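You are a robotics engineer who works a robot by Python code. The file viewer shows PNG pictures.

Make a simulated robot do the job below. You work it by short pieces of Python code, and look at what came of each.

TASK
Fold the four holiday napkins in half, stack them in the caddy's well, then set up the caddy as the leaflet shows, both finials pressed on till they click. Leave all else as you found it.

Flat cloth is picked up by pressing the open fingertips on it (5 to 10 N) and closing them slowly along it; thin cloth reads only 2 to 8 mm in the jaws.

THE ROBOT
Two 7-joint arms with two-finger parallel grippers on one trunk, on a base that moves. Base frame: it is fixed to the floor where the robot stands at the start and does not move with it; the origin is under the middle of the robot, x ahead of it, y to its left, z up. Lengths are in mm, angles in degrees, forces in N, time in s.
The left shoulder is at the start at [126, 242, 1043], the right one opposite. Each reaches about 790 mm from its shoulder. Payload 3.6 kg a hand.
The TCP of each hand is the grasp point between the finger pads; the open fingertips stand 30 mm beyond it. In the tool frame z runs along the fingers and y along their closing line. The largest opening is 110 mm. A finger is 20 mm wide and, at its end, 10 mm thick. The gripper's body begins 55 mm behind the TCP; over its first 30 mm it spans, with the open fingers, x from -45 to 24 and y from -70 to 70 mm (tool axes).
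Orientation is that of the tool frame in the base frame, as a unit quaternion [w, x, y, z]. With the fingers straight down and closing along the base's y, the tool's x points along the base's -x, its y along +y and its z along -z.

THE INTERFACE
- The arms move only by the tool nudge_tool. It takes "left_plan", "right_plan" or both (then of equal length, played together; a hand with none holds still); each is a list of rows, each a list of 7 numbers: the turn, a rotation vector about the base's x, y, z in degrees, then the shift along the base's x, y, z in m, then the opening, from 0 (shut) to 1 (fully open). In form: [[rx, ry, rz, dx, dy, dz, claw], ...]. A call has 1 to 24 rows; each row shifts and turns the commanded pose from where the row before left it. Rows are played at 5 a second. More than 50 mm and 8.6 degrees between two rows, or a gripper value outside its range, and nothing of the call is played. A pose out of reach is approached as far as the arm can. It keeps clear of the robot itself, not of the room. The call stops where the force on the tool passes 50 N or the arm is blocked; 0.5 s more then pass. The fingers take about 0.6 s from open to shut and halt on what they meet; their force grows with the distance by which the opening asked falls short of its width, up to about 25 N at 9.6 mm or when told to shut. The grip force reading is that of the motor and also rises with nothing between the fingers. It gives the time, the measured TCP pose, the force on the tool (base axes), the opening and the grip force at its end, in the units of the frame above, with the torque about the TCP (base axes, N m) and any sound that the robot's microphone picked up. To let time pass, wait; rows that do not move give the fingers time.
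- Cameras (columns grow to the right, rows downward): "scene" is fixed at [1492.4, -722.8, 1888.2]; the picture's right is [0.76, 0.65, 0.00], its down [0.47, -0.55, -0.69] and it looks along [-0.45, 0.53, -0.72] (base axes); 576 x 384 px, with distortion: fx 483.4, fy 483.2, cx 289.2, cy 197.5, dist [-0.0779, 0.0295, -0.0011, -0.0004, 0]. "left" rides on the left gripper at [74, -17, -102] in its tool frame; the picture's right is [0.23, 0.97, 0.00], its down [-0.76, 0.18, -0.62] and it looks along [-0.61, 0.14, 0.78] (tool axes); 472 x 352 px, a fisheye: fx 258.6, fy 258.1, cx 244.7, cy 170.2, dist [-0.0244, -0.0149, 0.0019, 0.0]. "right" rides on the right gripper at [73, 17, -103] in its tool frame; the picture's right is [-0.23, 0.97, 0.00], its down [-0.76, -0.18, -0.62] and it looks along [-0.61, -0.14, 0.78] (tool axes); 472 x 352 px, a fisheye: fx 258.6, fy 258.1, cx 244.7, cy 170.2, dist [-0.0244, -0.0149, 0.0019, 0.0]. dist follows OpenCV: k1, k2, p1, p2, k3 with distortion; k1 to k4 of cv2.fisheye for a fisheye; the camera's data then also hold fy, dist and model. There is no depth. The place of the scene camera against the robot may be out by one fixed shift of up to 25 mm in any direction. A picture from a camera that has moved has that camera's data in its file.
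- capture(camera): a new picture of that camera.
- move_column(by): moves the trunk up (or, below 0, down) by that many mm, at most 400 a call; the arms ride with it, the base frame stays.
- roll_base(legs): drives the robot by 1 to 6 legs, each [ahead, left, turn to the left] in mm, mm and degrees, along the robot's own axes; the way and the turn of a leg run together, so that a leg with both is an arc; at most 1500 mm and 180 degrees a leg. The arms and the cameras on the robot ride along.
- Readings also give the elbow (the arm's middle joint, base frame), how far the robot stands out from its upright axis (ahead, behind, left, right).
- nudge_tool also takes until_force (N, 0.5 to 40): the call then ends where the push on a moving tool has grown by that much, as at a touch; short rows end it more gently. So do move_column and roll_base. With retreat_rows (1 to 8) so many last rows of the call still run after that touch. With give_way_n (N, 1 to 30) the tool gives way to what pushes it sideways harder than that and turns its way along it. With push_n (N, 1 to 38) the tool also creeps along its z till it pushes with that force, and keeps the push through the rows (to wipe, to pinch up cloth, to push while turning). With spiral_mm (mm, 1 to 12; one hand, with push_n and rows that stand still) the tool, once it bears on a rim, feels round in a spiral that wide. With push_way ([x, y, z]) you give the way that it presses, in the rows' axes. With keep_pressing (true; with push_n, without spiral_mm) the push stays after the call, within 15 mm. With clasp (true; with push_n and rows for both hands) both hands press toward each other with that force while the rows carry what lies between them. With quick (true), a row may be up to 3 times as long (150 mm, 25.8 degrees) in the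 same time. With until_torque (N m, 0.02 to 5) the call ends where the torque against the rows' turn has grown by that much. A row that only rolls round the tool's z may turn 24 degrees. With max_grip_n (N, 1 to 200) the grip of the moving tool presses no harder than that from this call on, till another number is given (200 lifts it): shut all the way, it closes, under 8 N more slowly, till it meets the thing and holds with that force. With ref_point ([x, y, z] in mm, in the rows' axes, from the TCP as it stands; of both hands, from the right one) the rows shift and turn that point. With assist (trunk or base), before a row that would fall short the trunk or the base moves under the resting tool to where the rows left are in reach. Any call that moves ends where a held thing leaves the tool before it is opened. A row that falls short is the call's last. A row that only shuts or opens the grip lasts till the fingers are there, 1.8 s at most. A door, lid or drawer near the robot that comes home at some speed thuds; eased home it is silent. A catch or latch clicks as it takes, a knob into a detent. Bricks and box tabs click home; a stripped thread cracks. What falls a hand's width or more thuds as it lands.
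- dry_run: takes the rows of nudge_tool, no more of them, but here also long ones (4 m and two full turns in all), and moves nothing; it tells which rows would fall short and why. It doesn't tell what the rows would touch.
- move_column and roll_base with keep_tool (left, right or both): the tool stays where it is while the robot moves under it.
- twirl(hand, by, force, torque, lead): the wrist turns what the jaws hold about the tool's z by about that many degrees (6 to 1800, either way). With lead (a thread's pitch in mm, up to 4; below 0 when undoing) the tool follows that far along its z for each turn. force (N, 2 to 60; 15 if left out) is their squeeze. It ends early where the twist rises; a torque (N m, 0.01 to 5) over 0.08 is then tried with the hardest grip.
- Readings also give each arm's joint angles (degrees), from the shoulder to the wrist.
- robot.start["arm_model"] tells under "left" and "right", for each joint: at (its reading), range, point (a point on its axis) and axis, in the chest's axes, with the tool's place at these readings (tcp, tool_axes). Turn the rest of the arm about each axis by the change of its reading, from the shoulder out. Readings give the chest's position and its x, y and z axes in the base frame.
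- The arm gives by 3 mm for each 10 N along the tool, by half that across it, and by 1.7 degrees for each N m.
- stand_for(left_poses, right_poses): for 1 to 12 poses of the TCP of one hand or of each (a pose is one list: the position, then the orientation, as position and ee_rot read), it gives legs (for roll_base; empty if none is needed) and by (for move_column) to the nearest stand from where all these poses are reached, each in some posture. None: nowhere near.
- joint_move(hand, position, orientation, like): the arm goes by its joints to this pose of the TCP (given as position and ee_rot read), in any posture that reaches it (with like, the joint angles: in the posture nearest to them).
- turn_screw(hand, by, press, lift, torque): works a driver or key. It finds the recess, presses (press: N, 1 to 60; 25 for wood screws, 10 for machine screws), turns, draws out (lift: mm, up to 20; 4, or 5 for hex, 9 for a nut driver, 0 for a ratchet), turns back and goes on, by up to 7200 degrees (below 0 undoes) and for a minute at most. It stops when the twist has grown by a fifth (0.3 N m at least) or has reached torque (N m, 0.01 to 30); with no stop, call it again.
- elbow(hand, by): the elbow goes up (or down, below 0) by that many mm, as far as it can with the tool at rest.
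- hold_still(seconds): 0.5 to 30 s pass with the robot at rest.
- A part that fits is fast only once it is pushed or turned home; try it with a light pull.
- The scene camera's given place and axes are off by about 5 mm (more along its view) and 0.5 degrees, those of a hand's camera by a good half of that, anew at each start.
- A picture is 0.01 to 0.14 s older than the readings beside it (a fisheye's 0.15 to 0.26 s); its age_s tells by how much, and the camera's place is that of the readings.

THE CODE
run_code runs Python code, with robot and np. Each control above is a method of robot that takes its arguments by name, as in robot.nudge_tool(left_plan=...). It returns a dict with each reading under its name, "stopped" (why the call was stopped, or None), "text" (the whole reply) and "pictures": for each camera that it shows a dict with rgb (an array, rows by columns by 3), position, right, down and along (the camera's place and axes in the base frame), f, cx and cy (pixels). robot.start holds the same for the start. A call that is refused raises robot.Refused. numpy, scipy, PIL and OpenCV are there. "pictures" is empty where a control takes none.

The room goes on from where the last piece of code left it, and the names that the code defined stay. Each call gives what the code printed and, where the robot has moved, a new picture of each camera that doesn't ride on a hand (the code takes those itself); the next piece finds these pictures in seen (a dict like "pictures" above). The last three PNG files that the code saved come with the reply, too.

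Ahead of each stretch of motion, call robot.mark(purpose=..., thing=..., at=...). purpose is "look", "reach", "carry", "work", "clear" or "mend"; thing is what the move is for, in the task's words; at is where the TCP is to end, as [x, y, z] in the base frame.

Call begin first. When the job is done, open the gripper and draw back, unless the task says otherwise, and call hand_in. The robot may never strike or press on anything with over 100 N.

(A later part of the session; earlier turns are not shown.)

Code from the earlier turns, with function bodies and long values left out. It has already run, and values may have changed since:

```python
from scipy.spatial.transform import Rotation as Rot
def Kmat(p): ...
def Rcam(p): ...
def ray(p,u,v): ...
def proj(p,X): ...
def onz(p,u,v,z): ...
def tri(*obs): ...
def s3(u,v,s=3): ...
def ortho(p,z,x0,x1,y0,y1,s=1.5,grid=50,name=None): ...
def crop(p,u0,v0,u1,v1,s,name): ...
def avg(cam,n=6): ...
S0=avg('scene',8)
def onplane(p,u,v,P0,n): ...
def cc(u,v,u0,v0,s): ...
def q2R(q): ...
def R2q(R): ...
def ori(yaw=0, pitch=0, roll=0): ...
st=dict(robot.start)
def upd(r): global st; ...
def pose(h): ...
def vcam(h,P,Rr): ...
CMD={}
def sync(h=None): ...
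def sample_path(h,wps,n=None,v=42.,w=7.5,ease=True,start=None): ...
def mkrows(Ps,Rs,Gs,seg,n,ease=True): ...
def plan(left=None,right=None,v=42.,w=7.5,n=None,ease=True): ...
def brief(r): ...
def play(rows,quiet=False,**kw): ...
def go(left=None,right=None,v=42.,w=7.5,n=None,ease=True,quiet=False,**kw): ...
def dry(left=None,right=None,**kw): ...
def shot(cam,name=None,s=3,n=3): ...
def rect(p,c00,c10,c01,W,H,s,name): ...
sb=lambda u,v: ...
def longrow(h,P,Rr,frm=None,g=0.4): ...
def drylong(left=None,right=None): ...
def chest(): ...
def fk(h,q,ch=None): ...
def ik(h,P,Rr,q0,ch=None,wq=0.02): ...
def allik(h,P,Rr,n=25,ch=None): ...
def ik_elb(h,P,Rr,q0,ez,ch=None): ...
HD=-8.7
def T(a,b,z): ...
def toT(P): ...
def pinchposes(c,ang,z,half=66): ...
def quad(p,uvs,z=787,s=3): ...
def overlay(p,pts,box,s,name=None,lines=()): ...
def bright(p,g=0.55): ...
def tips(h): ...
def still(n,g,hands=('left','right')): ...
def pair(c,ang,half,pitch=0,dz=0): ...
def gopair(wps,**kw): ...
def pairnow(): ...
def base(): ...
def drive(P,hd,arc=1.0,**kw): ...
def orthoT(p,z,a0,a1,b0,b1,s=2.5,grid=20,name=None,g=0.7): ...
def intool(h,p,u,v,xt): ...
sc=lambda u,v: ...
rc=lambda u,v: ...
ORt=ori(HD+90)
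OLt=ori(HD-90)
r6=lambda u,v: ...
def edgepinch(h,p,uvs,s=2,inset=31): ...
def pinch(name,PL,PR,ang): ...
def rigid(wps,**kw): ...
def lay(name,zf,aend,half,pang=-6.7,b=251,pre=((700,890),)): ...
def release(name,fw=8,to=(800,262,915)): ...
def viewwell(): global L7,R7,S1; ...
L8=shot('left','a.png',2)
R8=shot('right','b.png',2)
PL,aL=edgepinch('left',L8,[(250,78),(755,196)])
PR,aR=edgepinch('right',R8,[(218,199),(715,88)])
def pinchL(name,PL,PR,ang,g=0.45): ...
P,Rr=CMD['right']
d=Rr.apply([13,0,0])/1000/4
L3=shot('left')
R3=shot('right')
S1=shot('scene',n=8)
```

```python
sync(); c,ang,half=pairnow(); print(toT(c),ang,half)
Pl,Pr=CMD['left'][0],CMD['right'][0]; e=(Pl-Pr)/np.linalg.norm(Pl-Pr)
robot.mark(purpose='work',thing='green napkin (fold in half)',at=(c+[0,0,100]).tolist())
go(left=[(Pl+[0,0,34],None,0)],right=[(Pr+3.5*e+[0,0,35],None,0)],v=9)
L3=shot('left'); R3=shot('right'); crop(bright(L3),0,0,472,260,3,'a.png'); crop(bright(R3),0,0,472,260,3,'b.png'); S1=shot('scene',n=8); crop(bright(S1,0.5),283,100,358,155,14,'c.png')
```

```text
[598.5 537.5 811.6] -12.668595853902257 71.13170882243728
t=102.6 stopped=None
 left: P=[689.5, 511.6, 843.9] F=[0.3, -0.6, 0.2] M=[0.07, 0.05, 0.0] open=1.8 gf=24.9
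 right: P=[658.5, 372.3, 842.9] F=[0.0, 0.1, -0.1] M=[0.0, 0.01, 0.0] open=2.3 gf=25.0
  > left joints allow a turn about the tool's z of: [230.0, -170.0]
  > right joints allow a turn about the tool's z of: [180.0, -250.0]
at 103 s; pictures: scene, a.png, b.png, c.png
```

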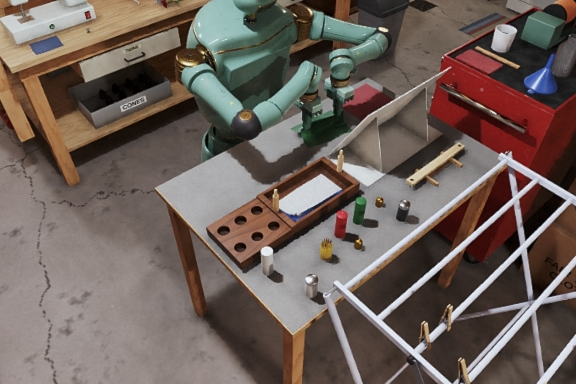

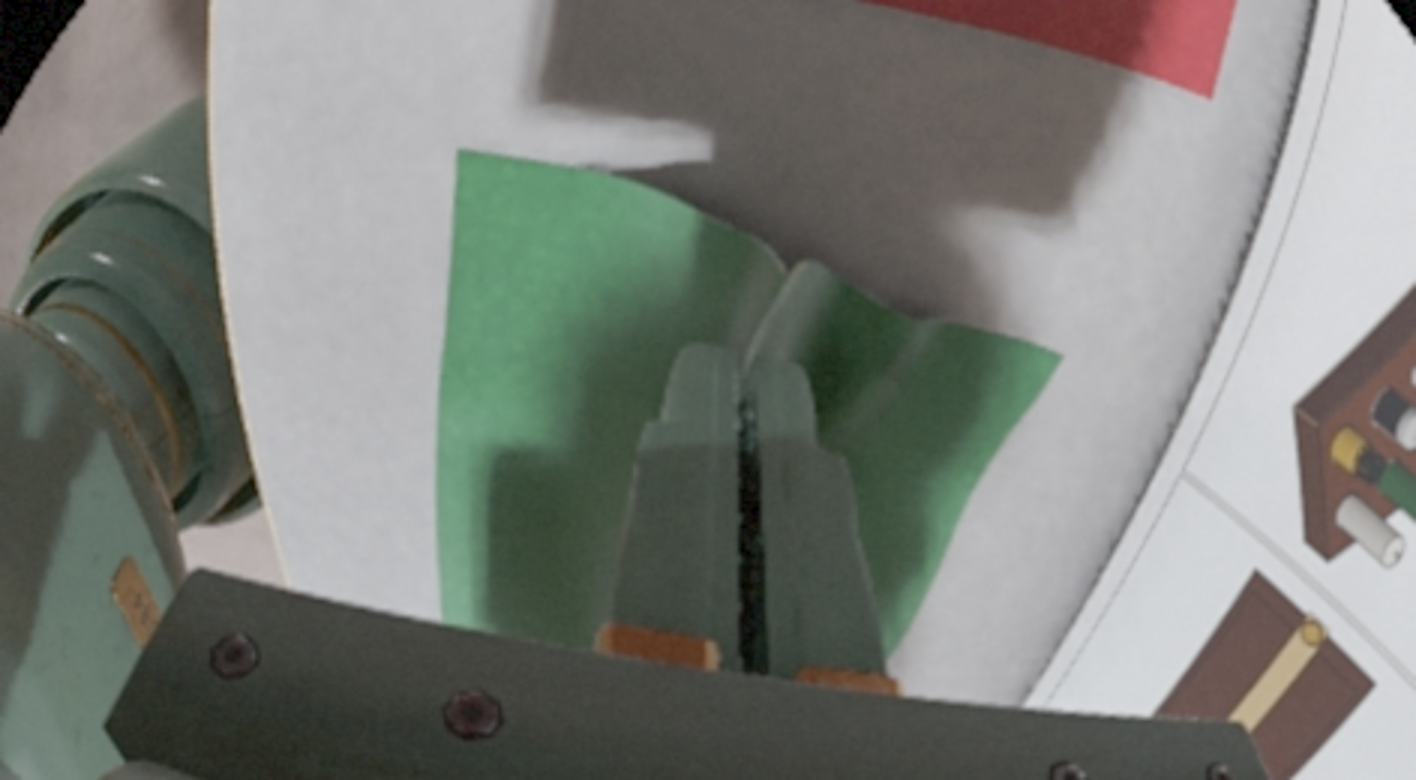

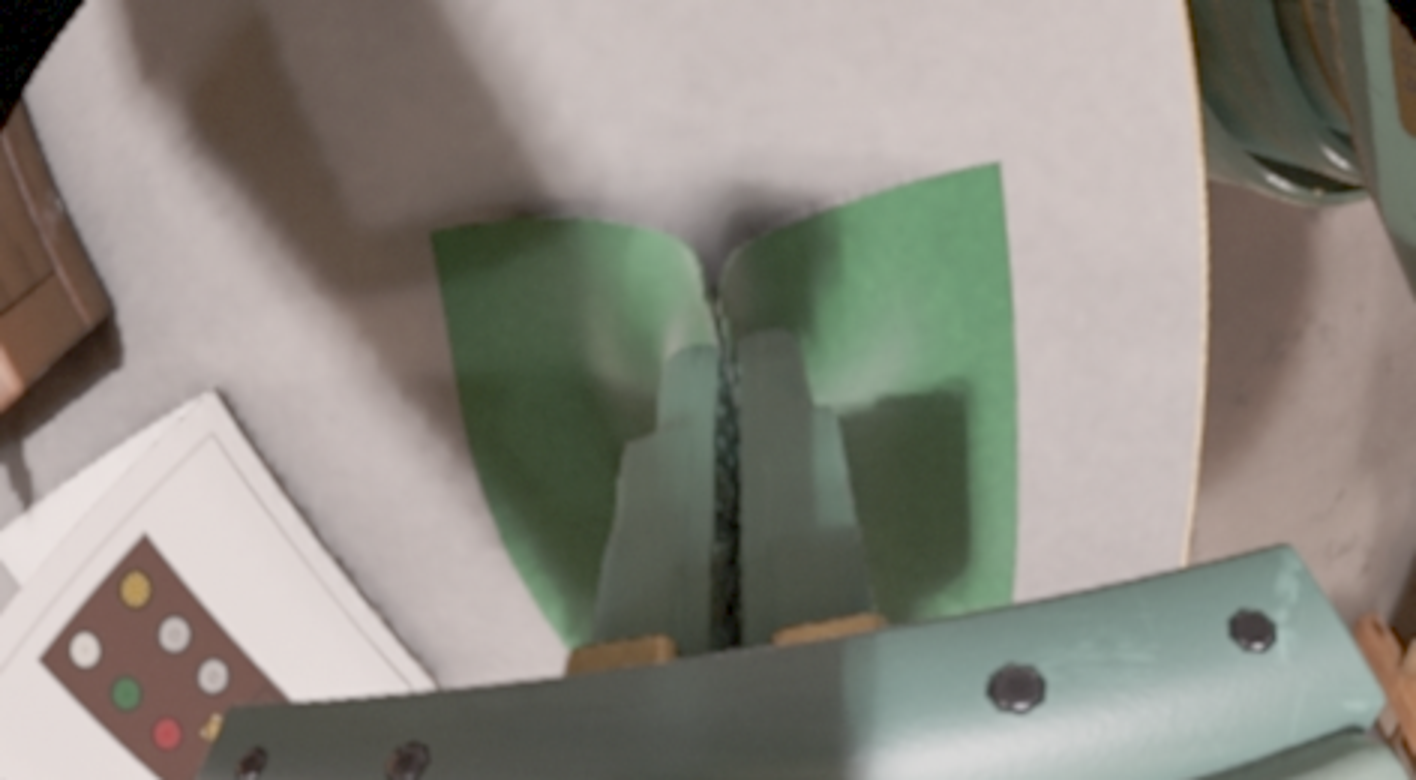

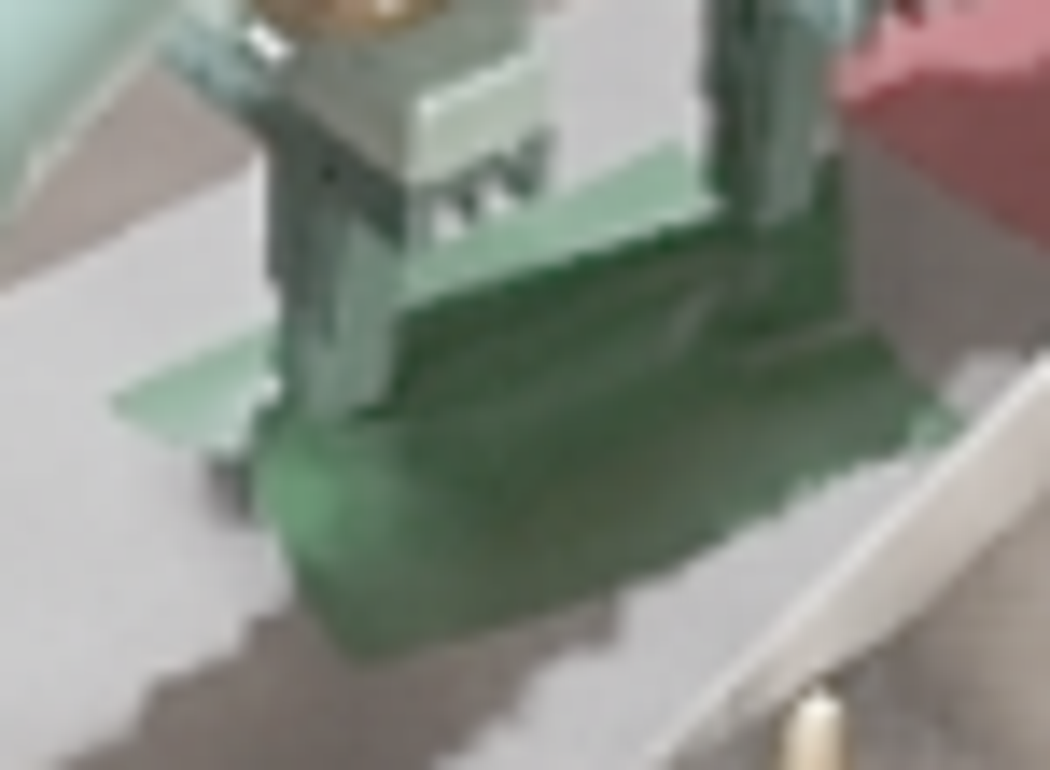

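```python
sync(); c,ang,half=pairnow(); print(ang,half)
rigid([(c+T(2,-6,45),1,0),(c+T(12,-30,70),2.5,0),(T(650,439,915),4.8,0)],v=26,quiet=True)
robot.mark(purpose='carry',thing='green napkin',at=T(650,251,915).tolist())
r=drive(T(192,250,0),-8.7)
L3=shot('left','a.png',2); R3=shot('right','b.png',2); S1=shot('scene',n=6); crop(S1,225,100,335,200,9,'c.png'); print(toT(pairnow()[0]),pairnow()[1:])
```

```text
-12.546226810085713 71.35385413556861
t=106.9 stopped=None
 left: P=[691.8, 221.1, 915.0] F=[-0.1, -0.8, 0.4] M=[0.1, -0.03, -0.01] open=1.8 gf=25.1
 right: P=[671.8, 79.5, 914.4] F=[-0.2, 0.2, 0.0] M=[-0.03, -0.01, -0.01] open=2.3 gf=25.3
 base [228.4, 214.4, -8.8] [193.3 246.5   0. ] chest [333.9, 201.3, 1049.5]
[651.2 251.7 914.7] (np.float64(-8.039444550836649), np.float64(71.50272722071516))
at 107 s; pictures: scene, a.png, b.png, c.png
```

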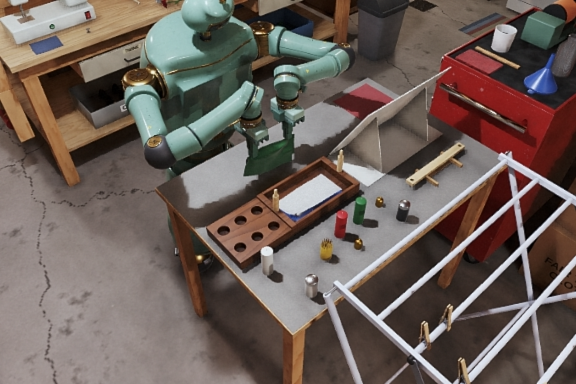

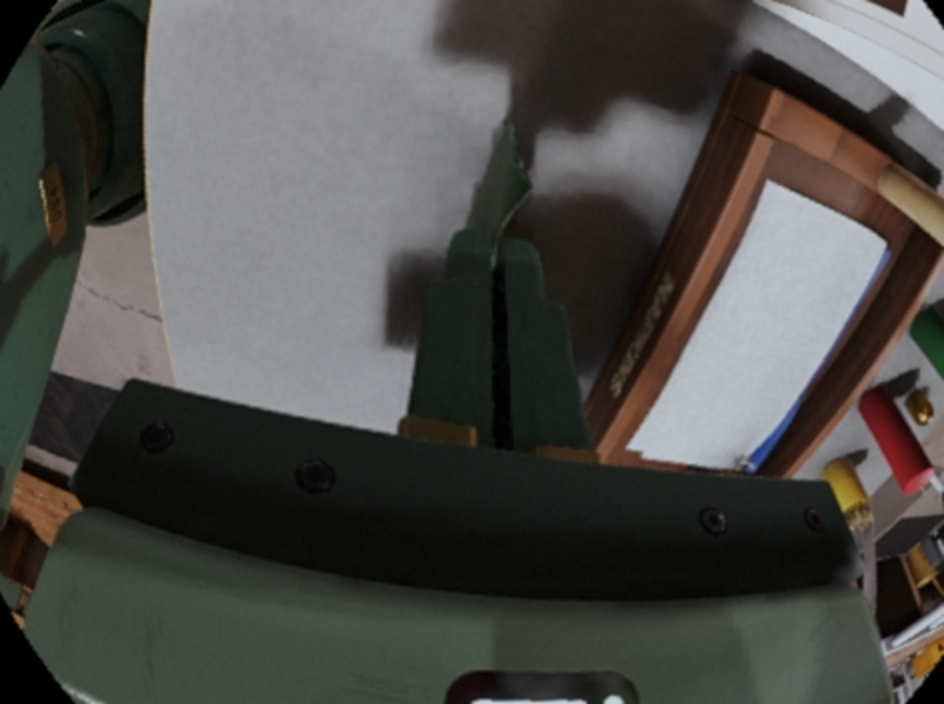

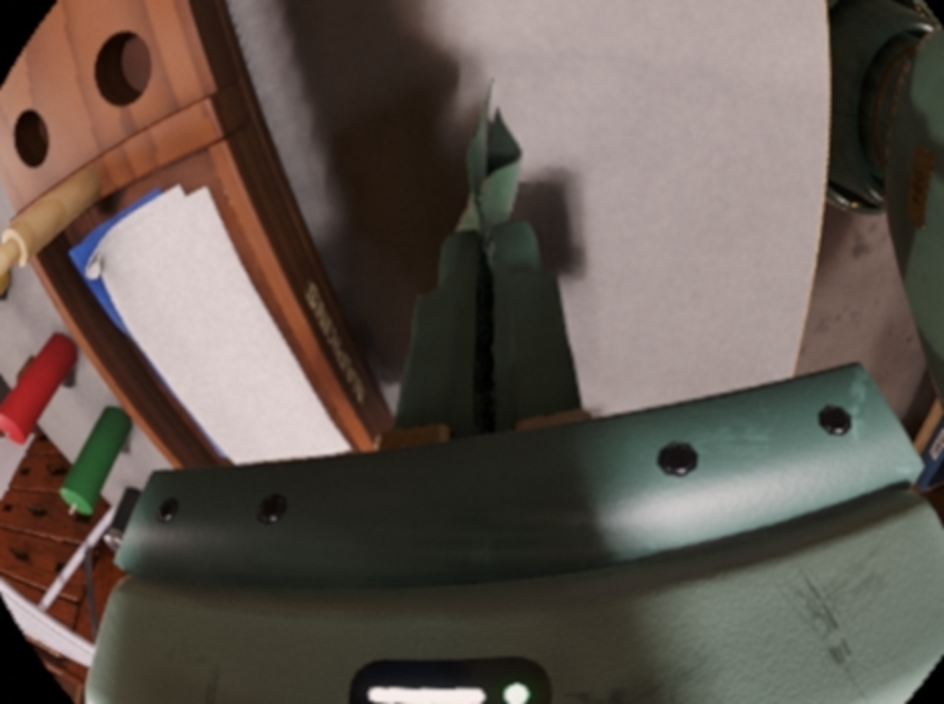

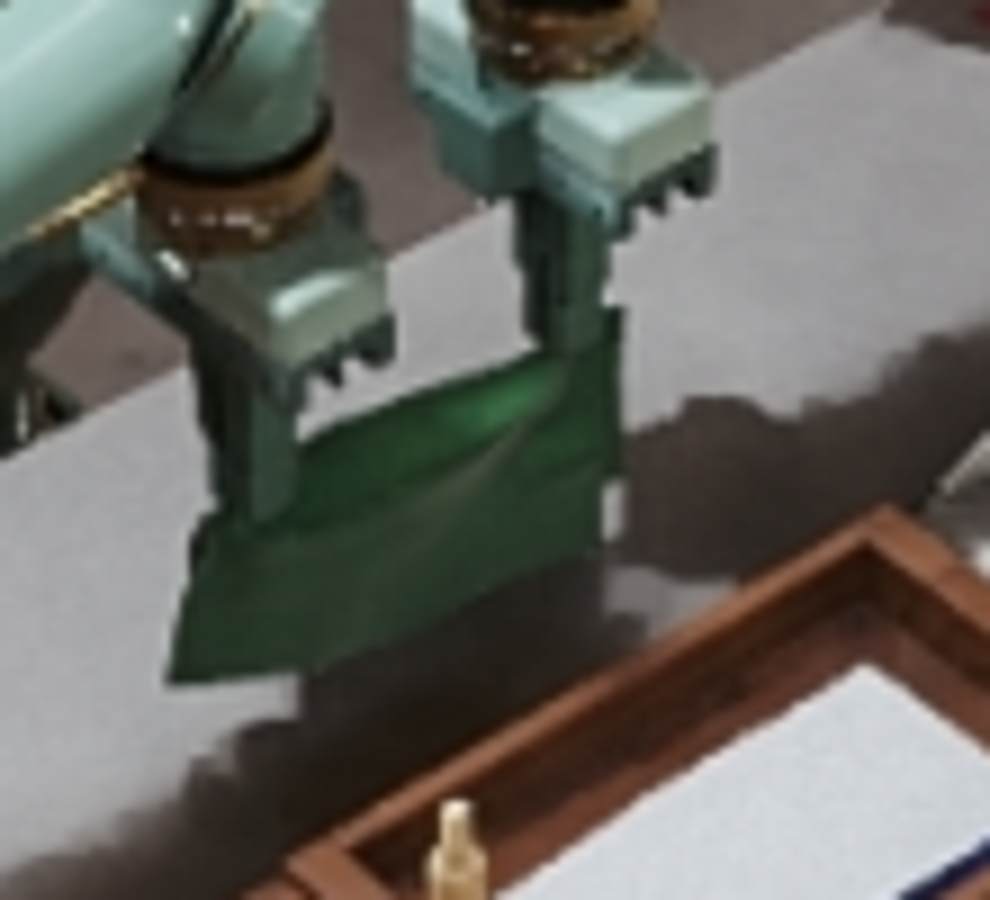

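```python
def lay(name,zf,aend,half,pang=-7.2,b=251,pre=((700,890),)):
    robot.mark(purpose='carry',thing=name,at=T(aend,b,zf).tolist())
    e=np.array([-np.sin(np.radians(pang)),np.cos(np.radians(pang)),0])
    pts=list(pre)+[(735,869),(758,863),(790,861),(828,857),(853,zf+7),(aend,zf)]
    return go(left=[(T(a,b,z)+half*e,OLt,0) for a,z in pts],right=[(T(a,b,z)-half*e,ORt,0) for a,z in pts],v=16)
sync()
lay('green napkin',840,873,71.3,b=254)
L5=shot('left','a.png',2); R5=shot('right','b.png',2); S1=shot('scene'); crop(S1,240,120,380,240,8,'c.png')
```

```text
t=111.0 stopped=None
 left: P=[903.3, 188.9, 856.4] F=[-21.5, 3.6, 34.4] M=[0.07, 0.58, -0.29] open=2.3 gf=24.7
 right: P=[888.0, 49.0, 842.2] F=[0.0, 1.2, 0.9] M=[0.03, 0.02, -0.01] open=2.3 gf=25.3
  > left joints allow a turn about the tool's z of: [160.0, -190.0]
  > right joints allow a turn about the tool's z of: [190.0, -160.0]
at 111 s; pictures: scene, a.png, b.png, c.png
```

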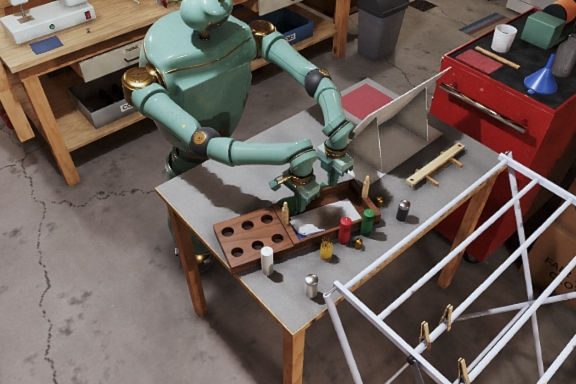

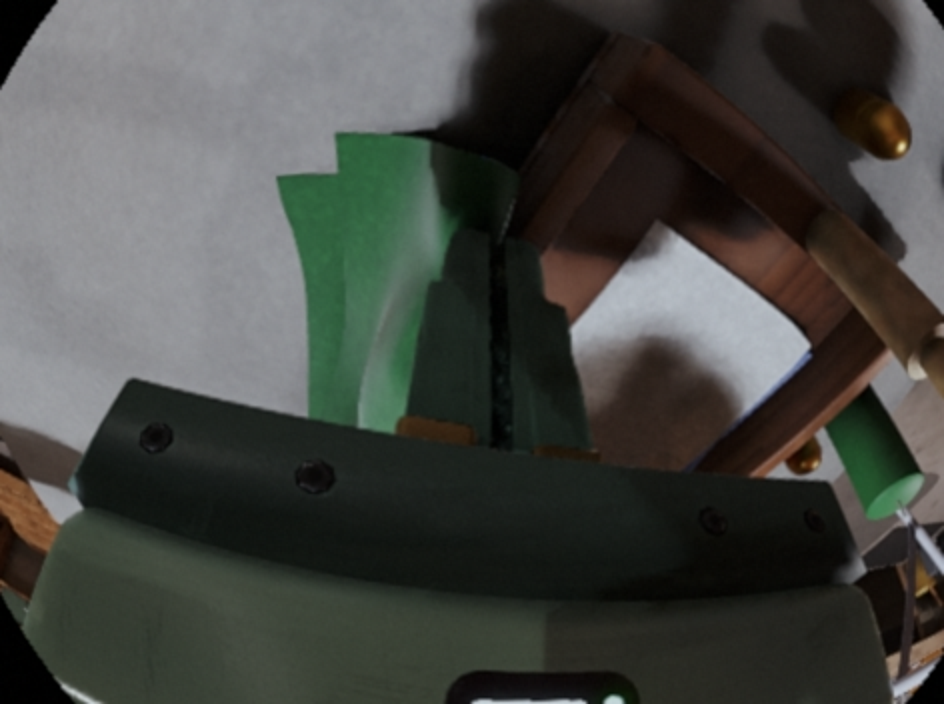

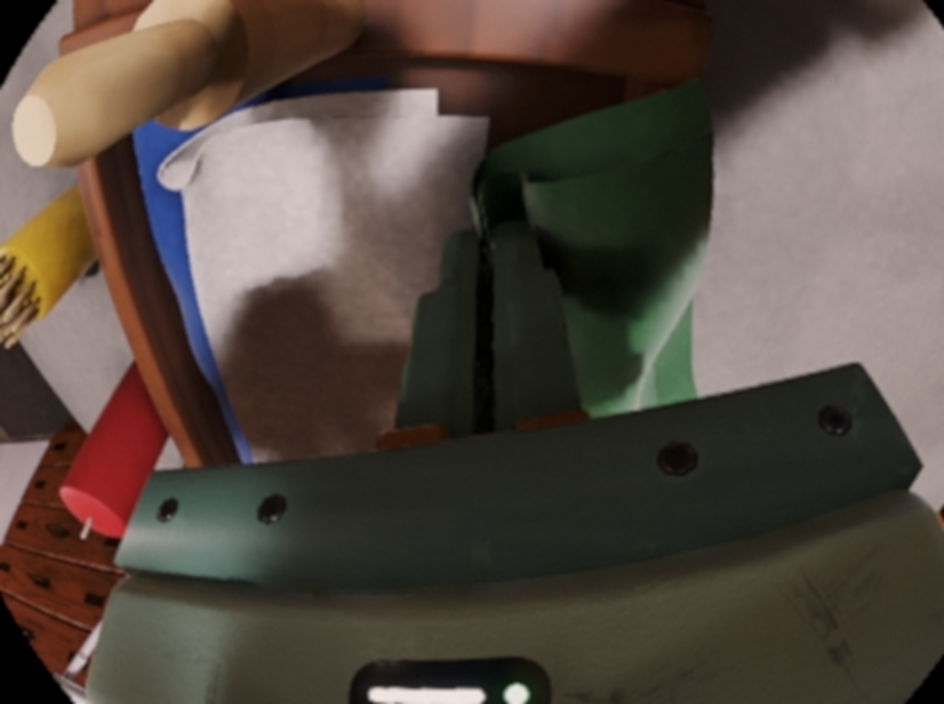

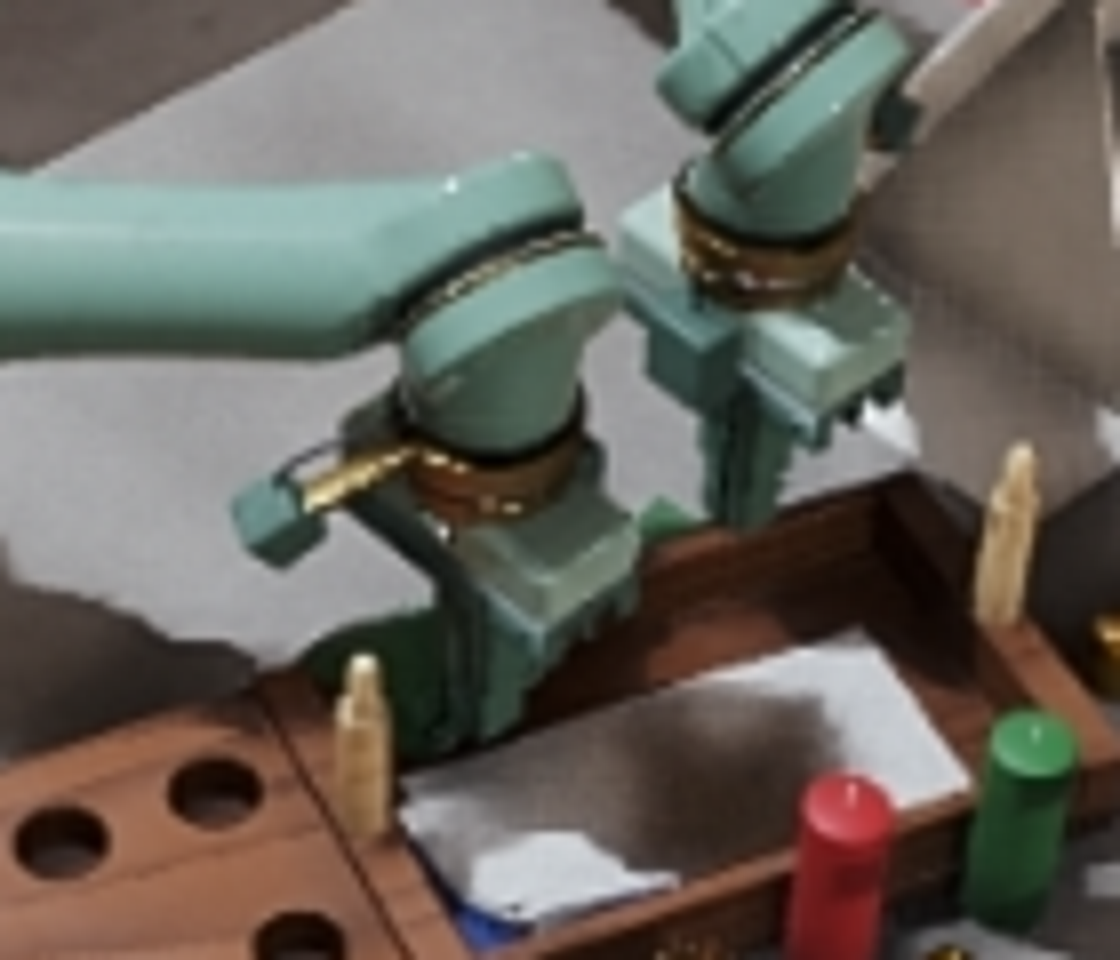

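```python
sync(); Pl,Pr=CMD['left'][0],CMD['right'][0]
robot.mark(purpose='mend',thing='green napkin (lift off the rim)',at=(Pl+[0,0,60]).tolist())
go(left=[(Pl+T(-4,0,40),None,0),(Pl+T(-12,0,85),None,0)],right=[(Pr+T(0,0,40),None,0),(Pr+T(-8,0,84),None,0)],v=22)
print(st['left_ee_rot'],st['right_ee_rot'],toT(pose('left')[0]),toT(pose('right')[0]),st['chest position'])
S2=shot('scene',n=8); crop(S2,195,140,435,310,6,'c.png'); L5=shot('left','a.png',3); R5=shot('right','b.png',3)
```

```text
t=112.8 stopped=None
 left: P=[898.8, 191.7, 925.0] F=[-0.2, -0.7, 0.3] M=[0.07, -0.04, 0.01] open=1.8 gf=24.7
 right: P=[884.6, 49.1, 924.6] F=[0.2, 0.2, -0.1] M=[-0.02, 0.05, 0.0] open=2.3 gf=24.9
  > left joints allow a turn about the tool's z of: [190.0, -200.0]
  > right joints allow a turn about the tool's z of: [180.0, -180.0]
[0.001, 0.759, 0.651, 0.002] [0.001, -0.651, 0.759, -0.002] [859.5 325.4 925. ] [867.  182.3 924.6] [333.9, 201.4, 1050.1]
at 113 s; pictures: scene, c.png, a.png, b.png
```

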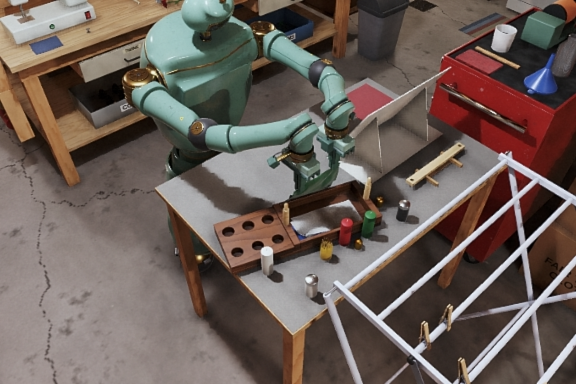

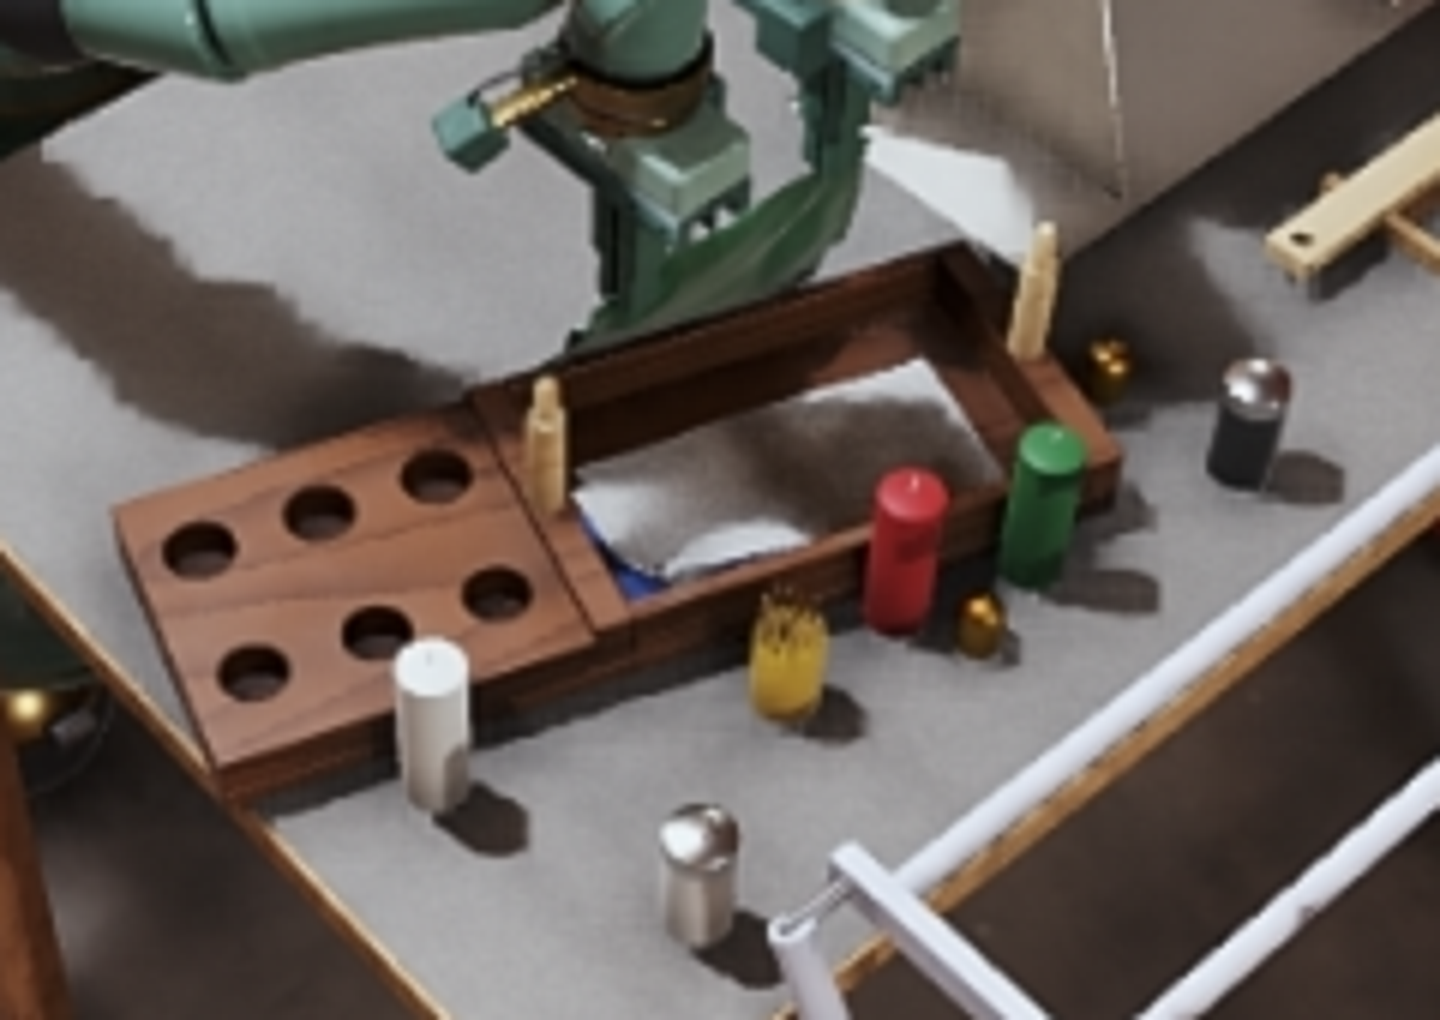

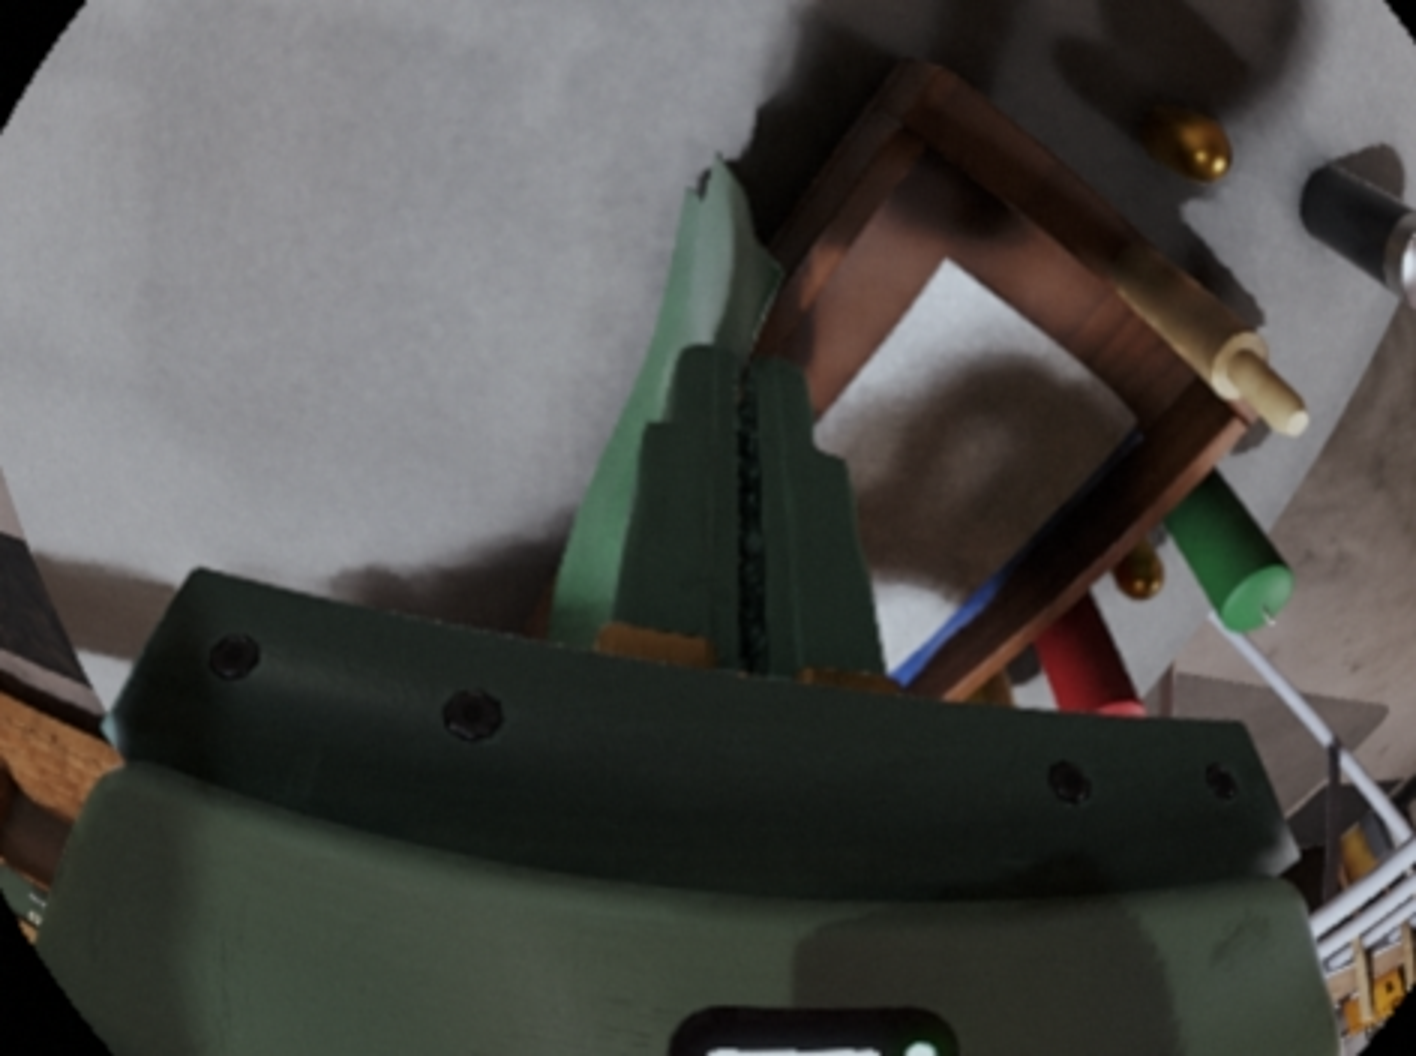

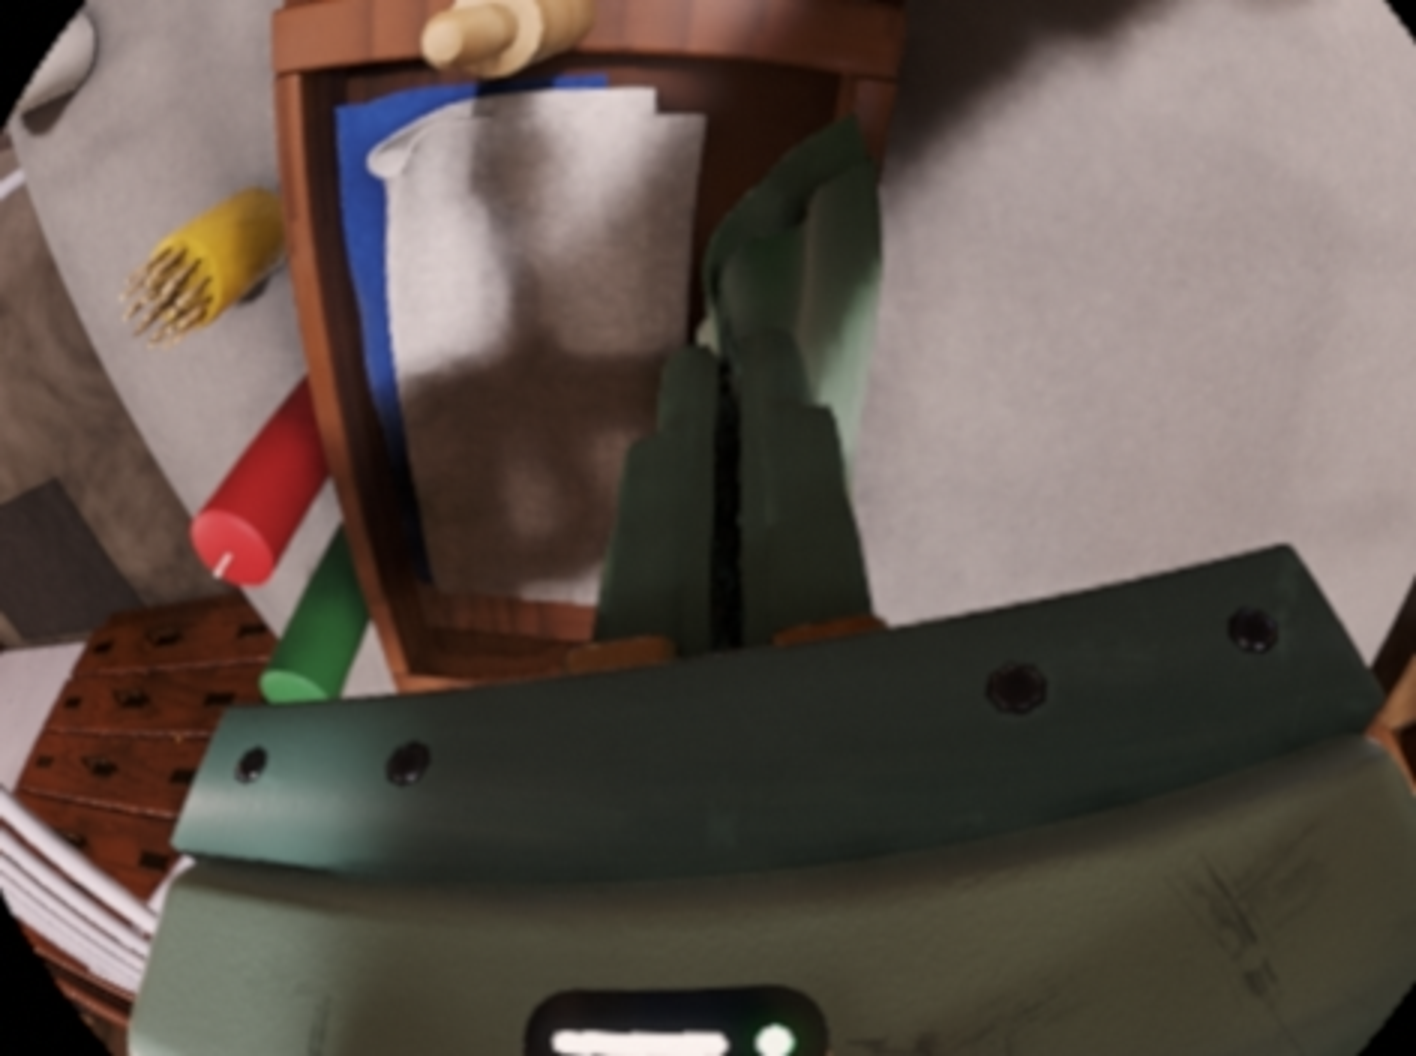

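```python
orthoT(L5,825,760,1060,100,460,3,name='a.png'); orthoT(R5,825,760,1060,40,400,3,name='b.png')
s2=lambda u,v: cc(u,v,195,140,6)
old=[sb(90,700),sb(368,988),sb(1317,347),sb(1025,132)]; new=[s2(112,510),s2(218,772),s2(1122,462),s2(962,240)]
for o,n in zip(old,new): print(toT(onz(S0,*o,830)),toT(onz(S2,*n,830)))
```

```text
[747.6 -82.9 830. ] [753.8 -61.3 830. ]
[914.7 -83.5 830. ] [ 911.6 -113.3  830. ]
[910.2 382.8 830. ] [1050.8  329.9  830. ]
[743.2 383.8 830. ] [891.  383.6 830. ]
at 113 s; pictures: a.png, b.png
```

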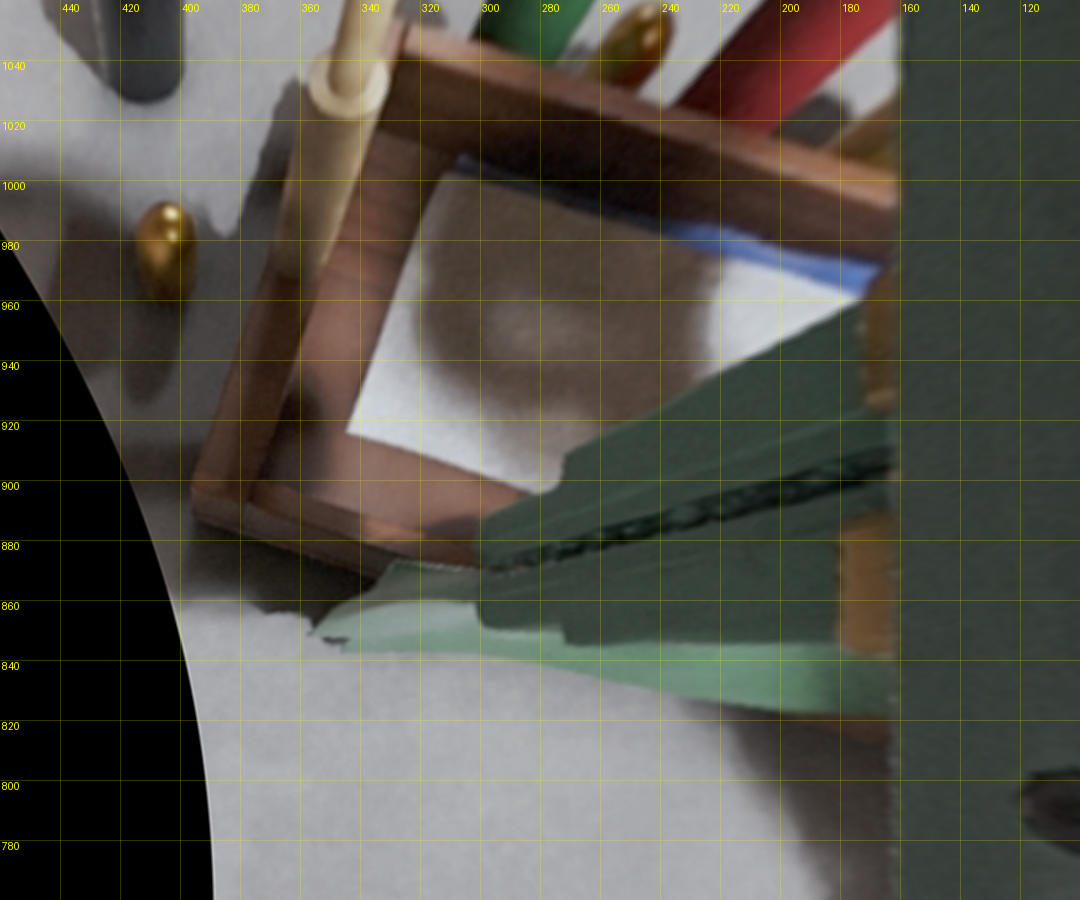

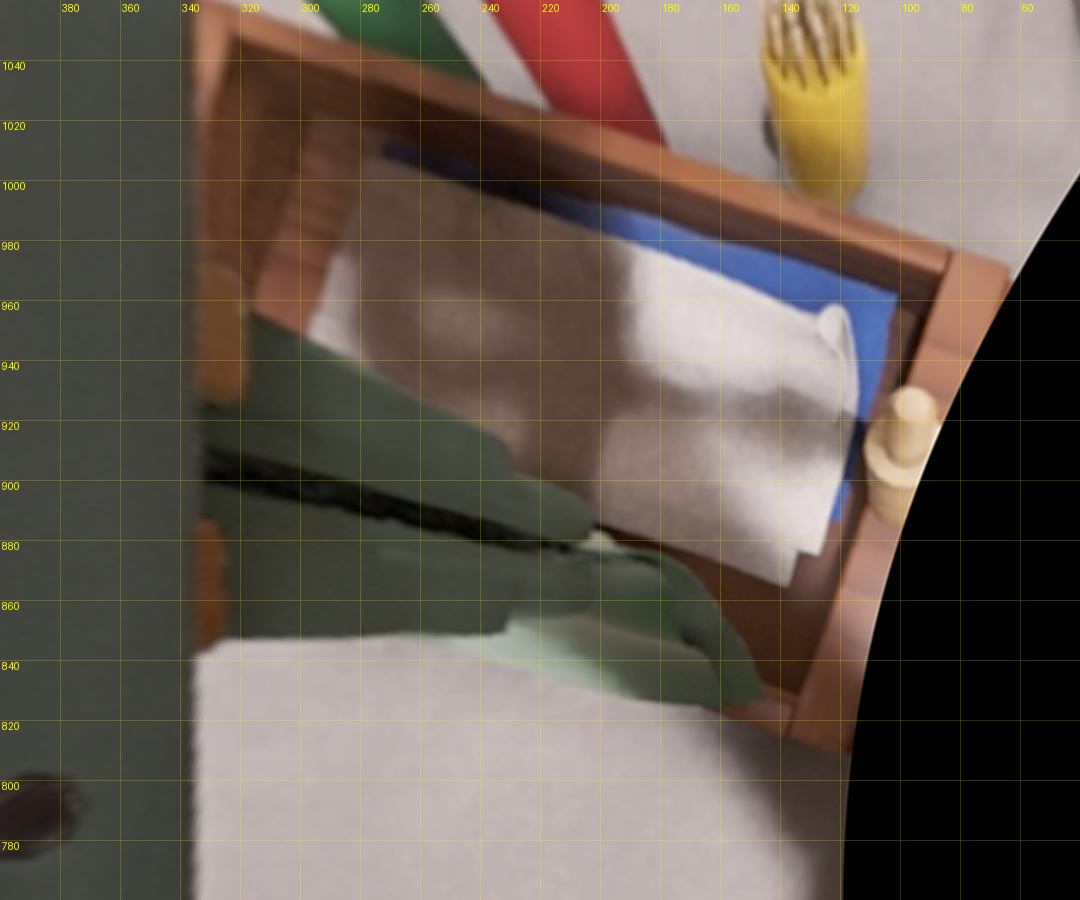

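```python
sync(); print(pairnow())
def wallpose(turn,gap,z,gapR=0):
    """pair inside the near wall, caddy turned by -turn about its pole"""
    Q=Rot.from_euler('z',-turn,degrees=True); pole=T(817,-78,0)
    Pl=pole+Q.apply(T(759+11+gap,250+71.2,0)-pole); Pr=pole+Q.apply(T(762+11+gap+gapR,250-71.2,0)-pole)
    Pl[2]=z;Pr[2]=z
    return (Pl,ori(HD-turn-90)),(Pr,ori(HD-turn+90))
l,r_=wallpose(18.2,9,845); print(toT(l[0]),toT(r_[0]))
Q=Rot.from_euler('z',-18.2,degrees=True); pole=T(817,-78,0)
print(toT(pole+Q.apply(T(759,376,0)-pole)),toT(pole+Q.apply(T(761,128,0)-pole)))
print(drylong(*[[wallpose(t,g,z)[i] for t,g,z in((18.2,9,885),(18.2,9,845),(9,2,845),(0,2,845))] for i in(0,1)]))
```

```text
(array([891.7, 120.4, 924.8]), np.float64(-5.686723212684337), np.float64(71.65263428513985))
[905.6 313.1 845. ] [864.  176.9 845. ]
[903.7 371.4   0. ] [828.1 135.2   0. ]
left hand would fall short: row 1, 2 (row 1: the arm is stretched; short by 14.0 mm and 4.0 degrees; another posture of the arm reaches the last pose; with assist the robot looks for a place from which the rows are in reach)
at 113 s; pictures: scene
```

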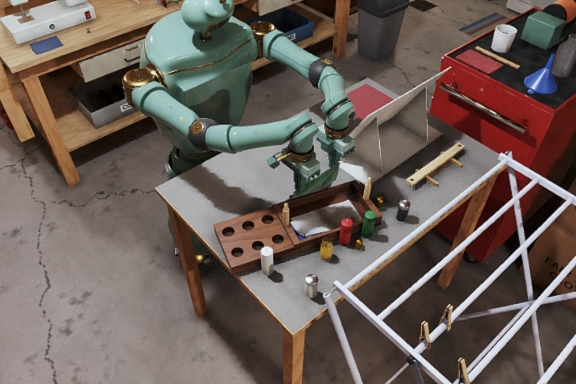

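```python
l,r_=wallpose(18.2,7,846,2)
robot.mark(purpose='mend',thing='caddy (pull it back)',at=l[0].tolist())
r=drive(T(232,250,0),-8.8,keep_tool='both')
w=[wallpose(18.2,7,885,2),wallpose(18.2,7,872,2)]
go(left=[(*x[0],0) for x in w],right=[(*x[1],0) for x in w],v=20,w=5,quiet=True)
go(left=[(*l,0)],right=[(*r_,0)],v=6,until_force=4)
L5=shot('left','a.png',2); R5=shot('right','b.png',2); S1=shot('scene'); crop(S1,240,120,400,260,7,'c.png')
```

```text
t=114.6 stopped=None
 left: P=[899.2, 191.7, 924.7] F=[0.2, -0.5, 0.1] M=[0.05, 0.02, -0.01] open=1.8 gf=24.8
 right: P=[885.1, 49.3, 923.4] F=[-0.2, 0.1, -0.2] M=[-0.01, -0.01, -0.01] open=2.3 gf=24.9
 base [267.2, 214.4, -8.9] [231.7 252.3   0. ] chest [373.2, 198.3, 1049.7]
t=118.1 stopped=None
 left: P=[940.5, 173.8, 846.6] F=[0.4, -0.8, 0.7] M=[0.1, 0.07, 0.03] open=1.8 gf=24.9
 right: P=[879.6, 44.3, 846.5] F=[0.0, 0.2, 0.2] M=[-0.02, 0.01, 0.02] open=2.3 gf=25.1
  > left joints allow a turn about the tool's z of: [150.0, -200.0]
  > right joints allow a turn about the tool's z of: [180.0, -210.0]
at 118 s; pictures: scene, a.png, b.png, c.png
```

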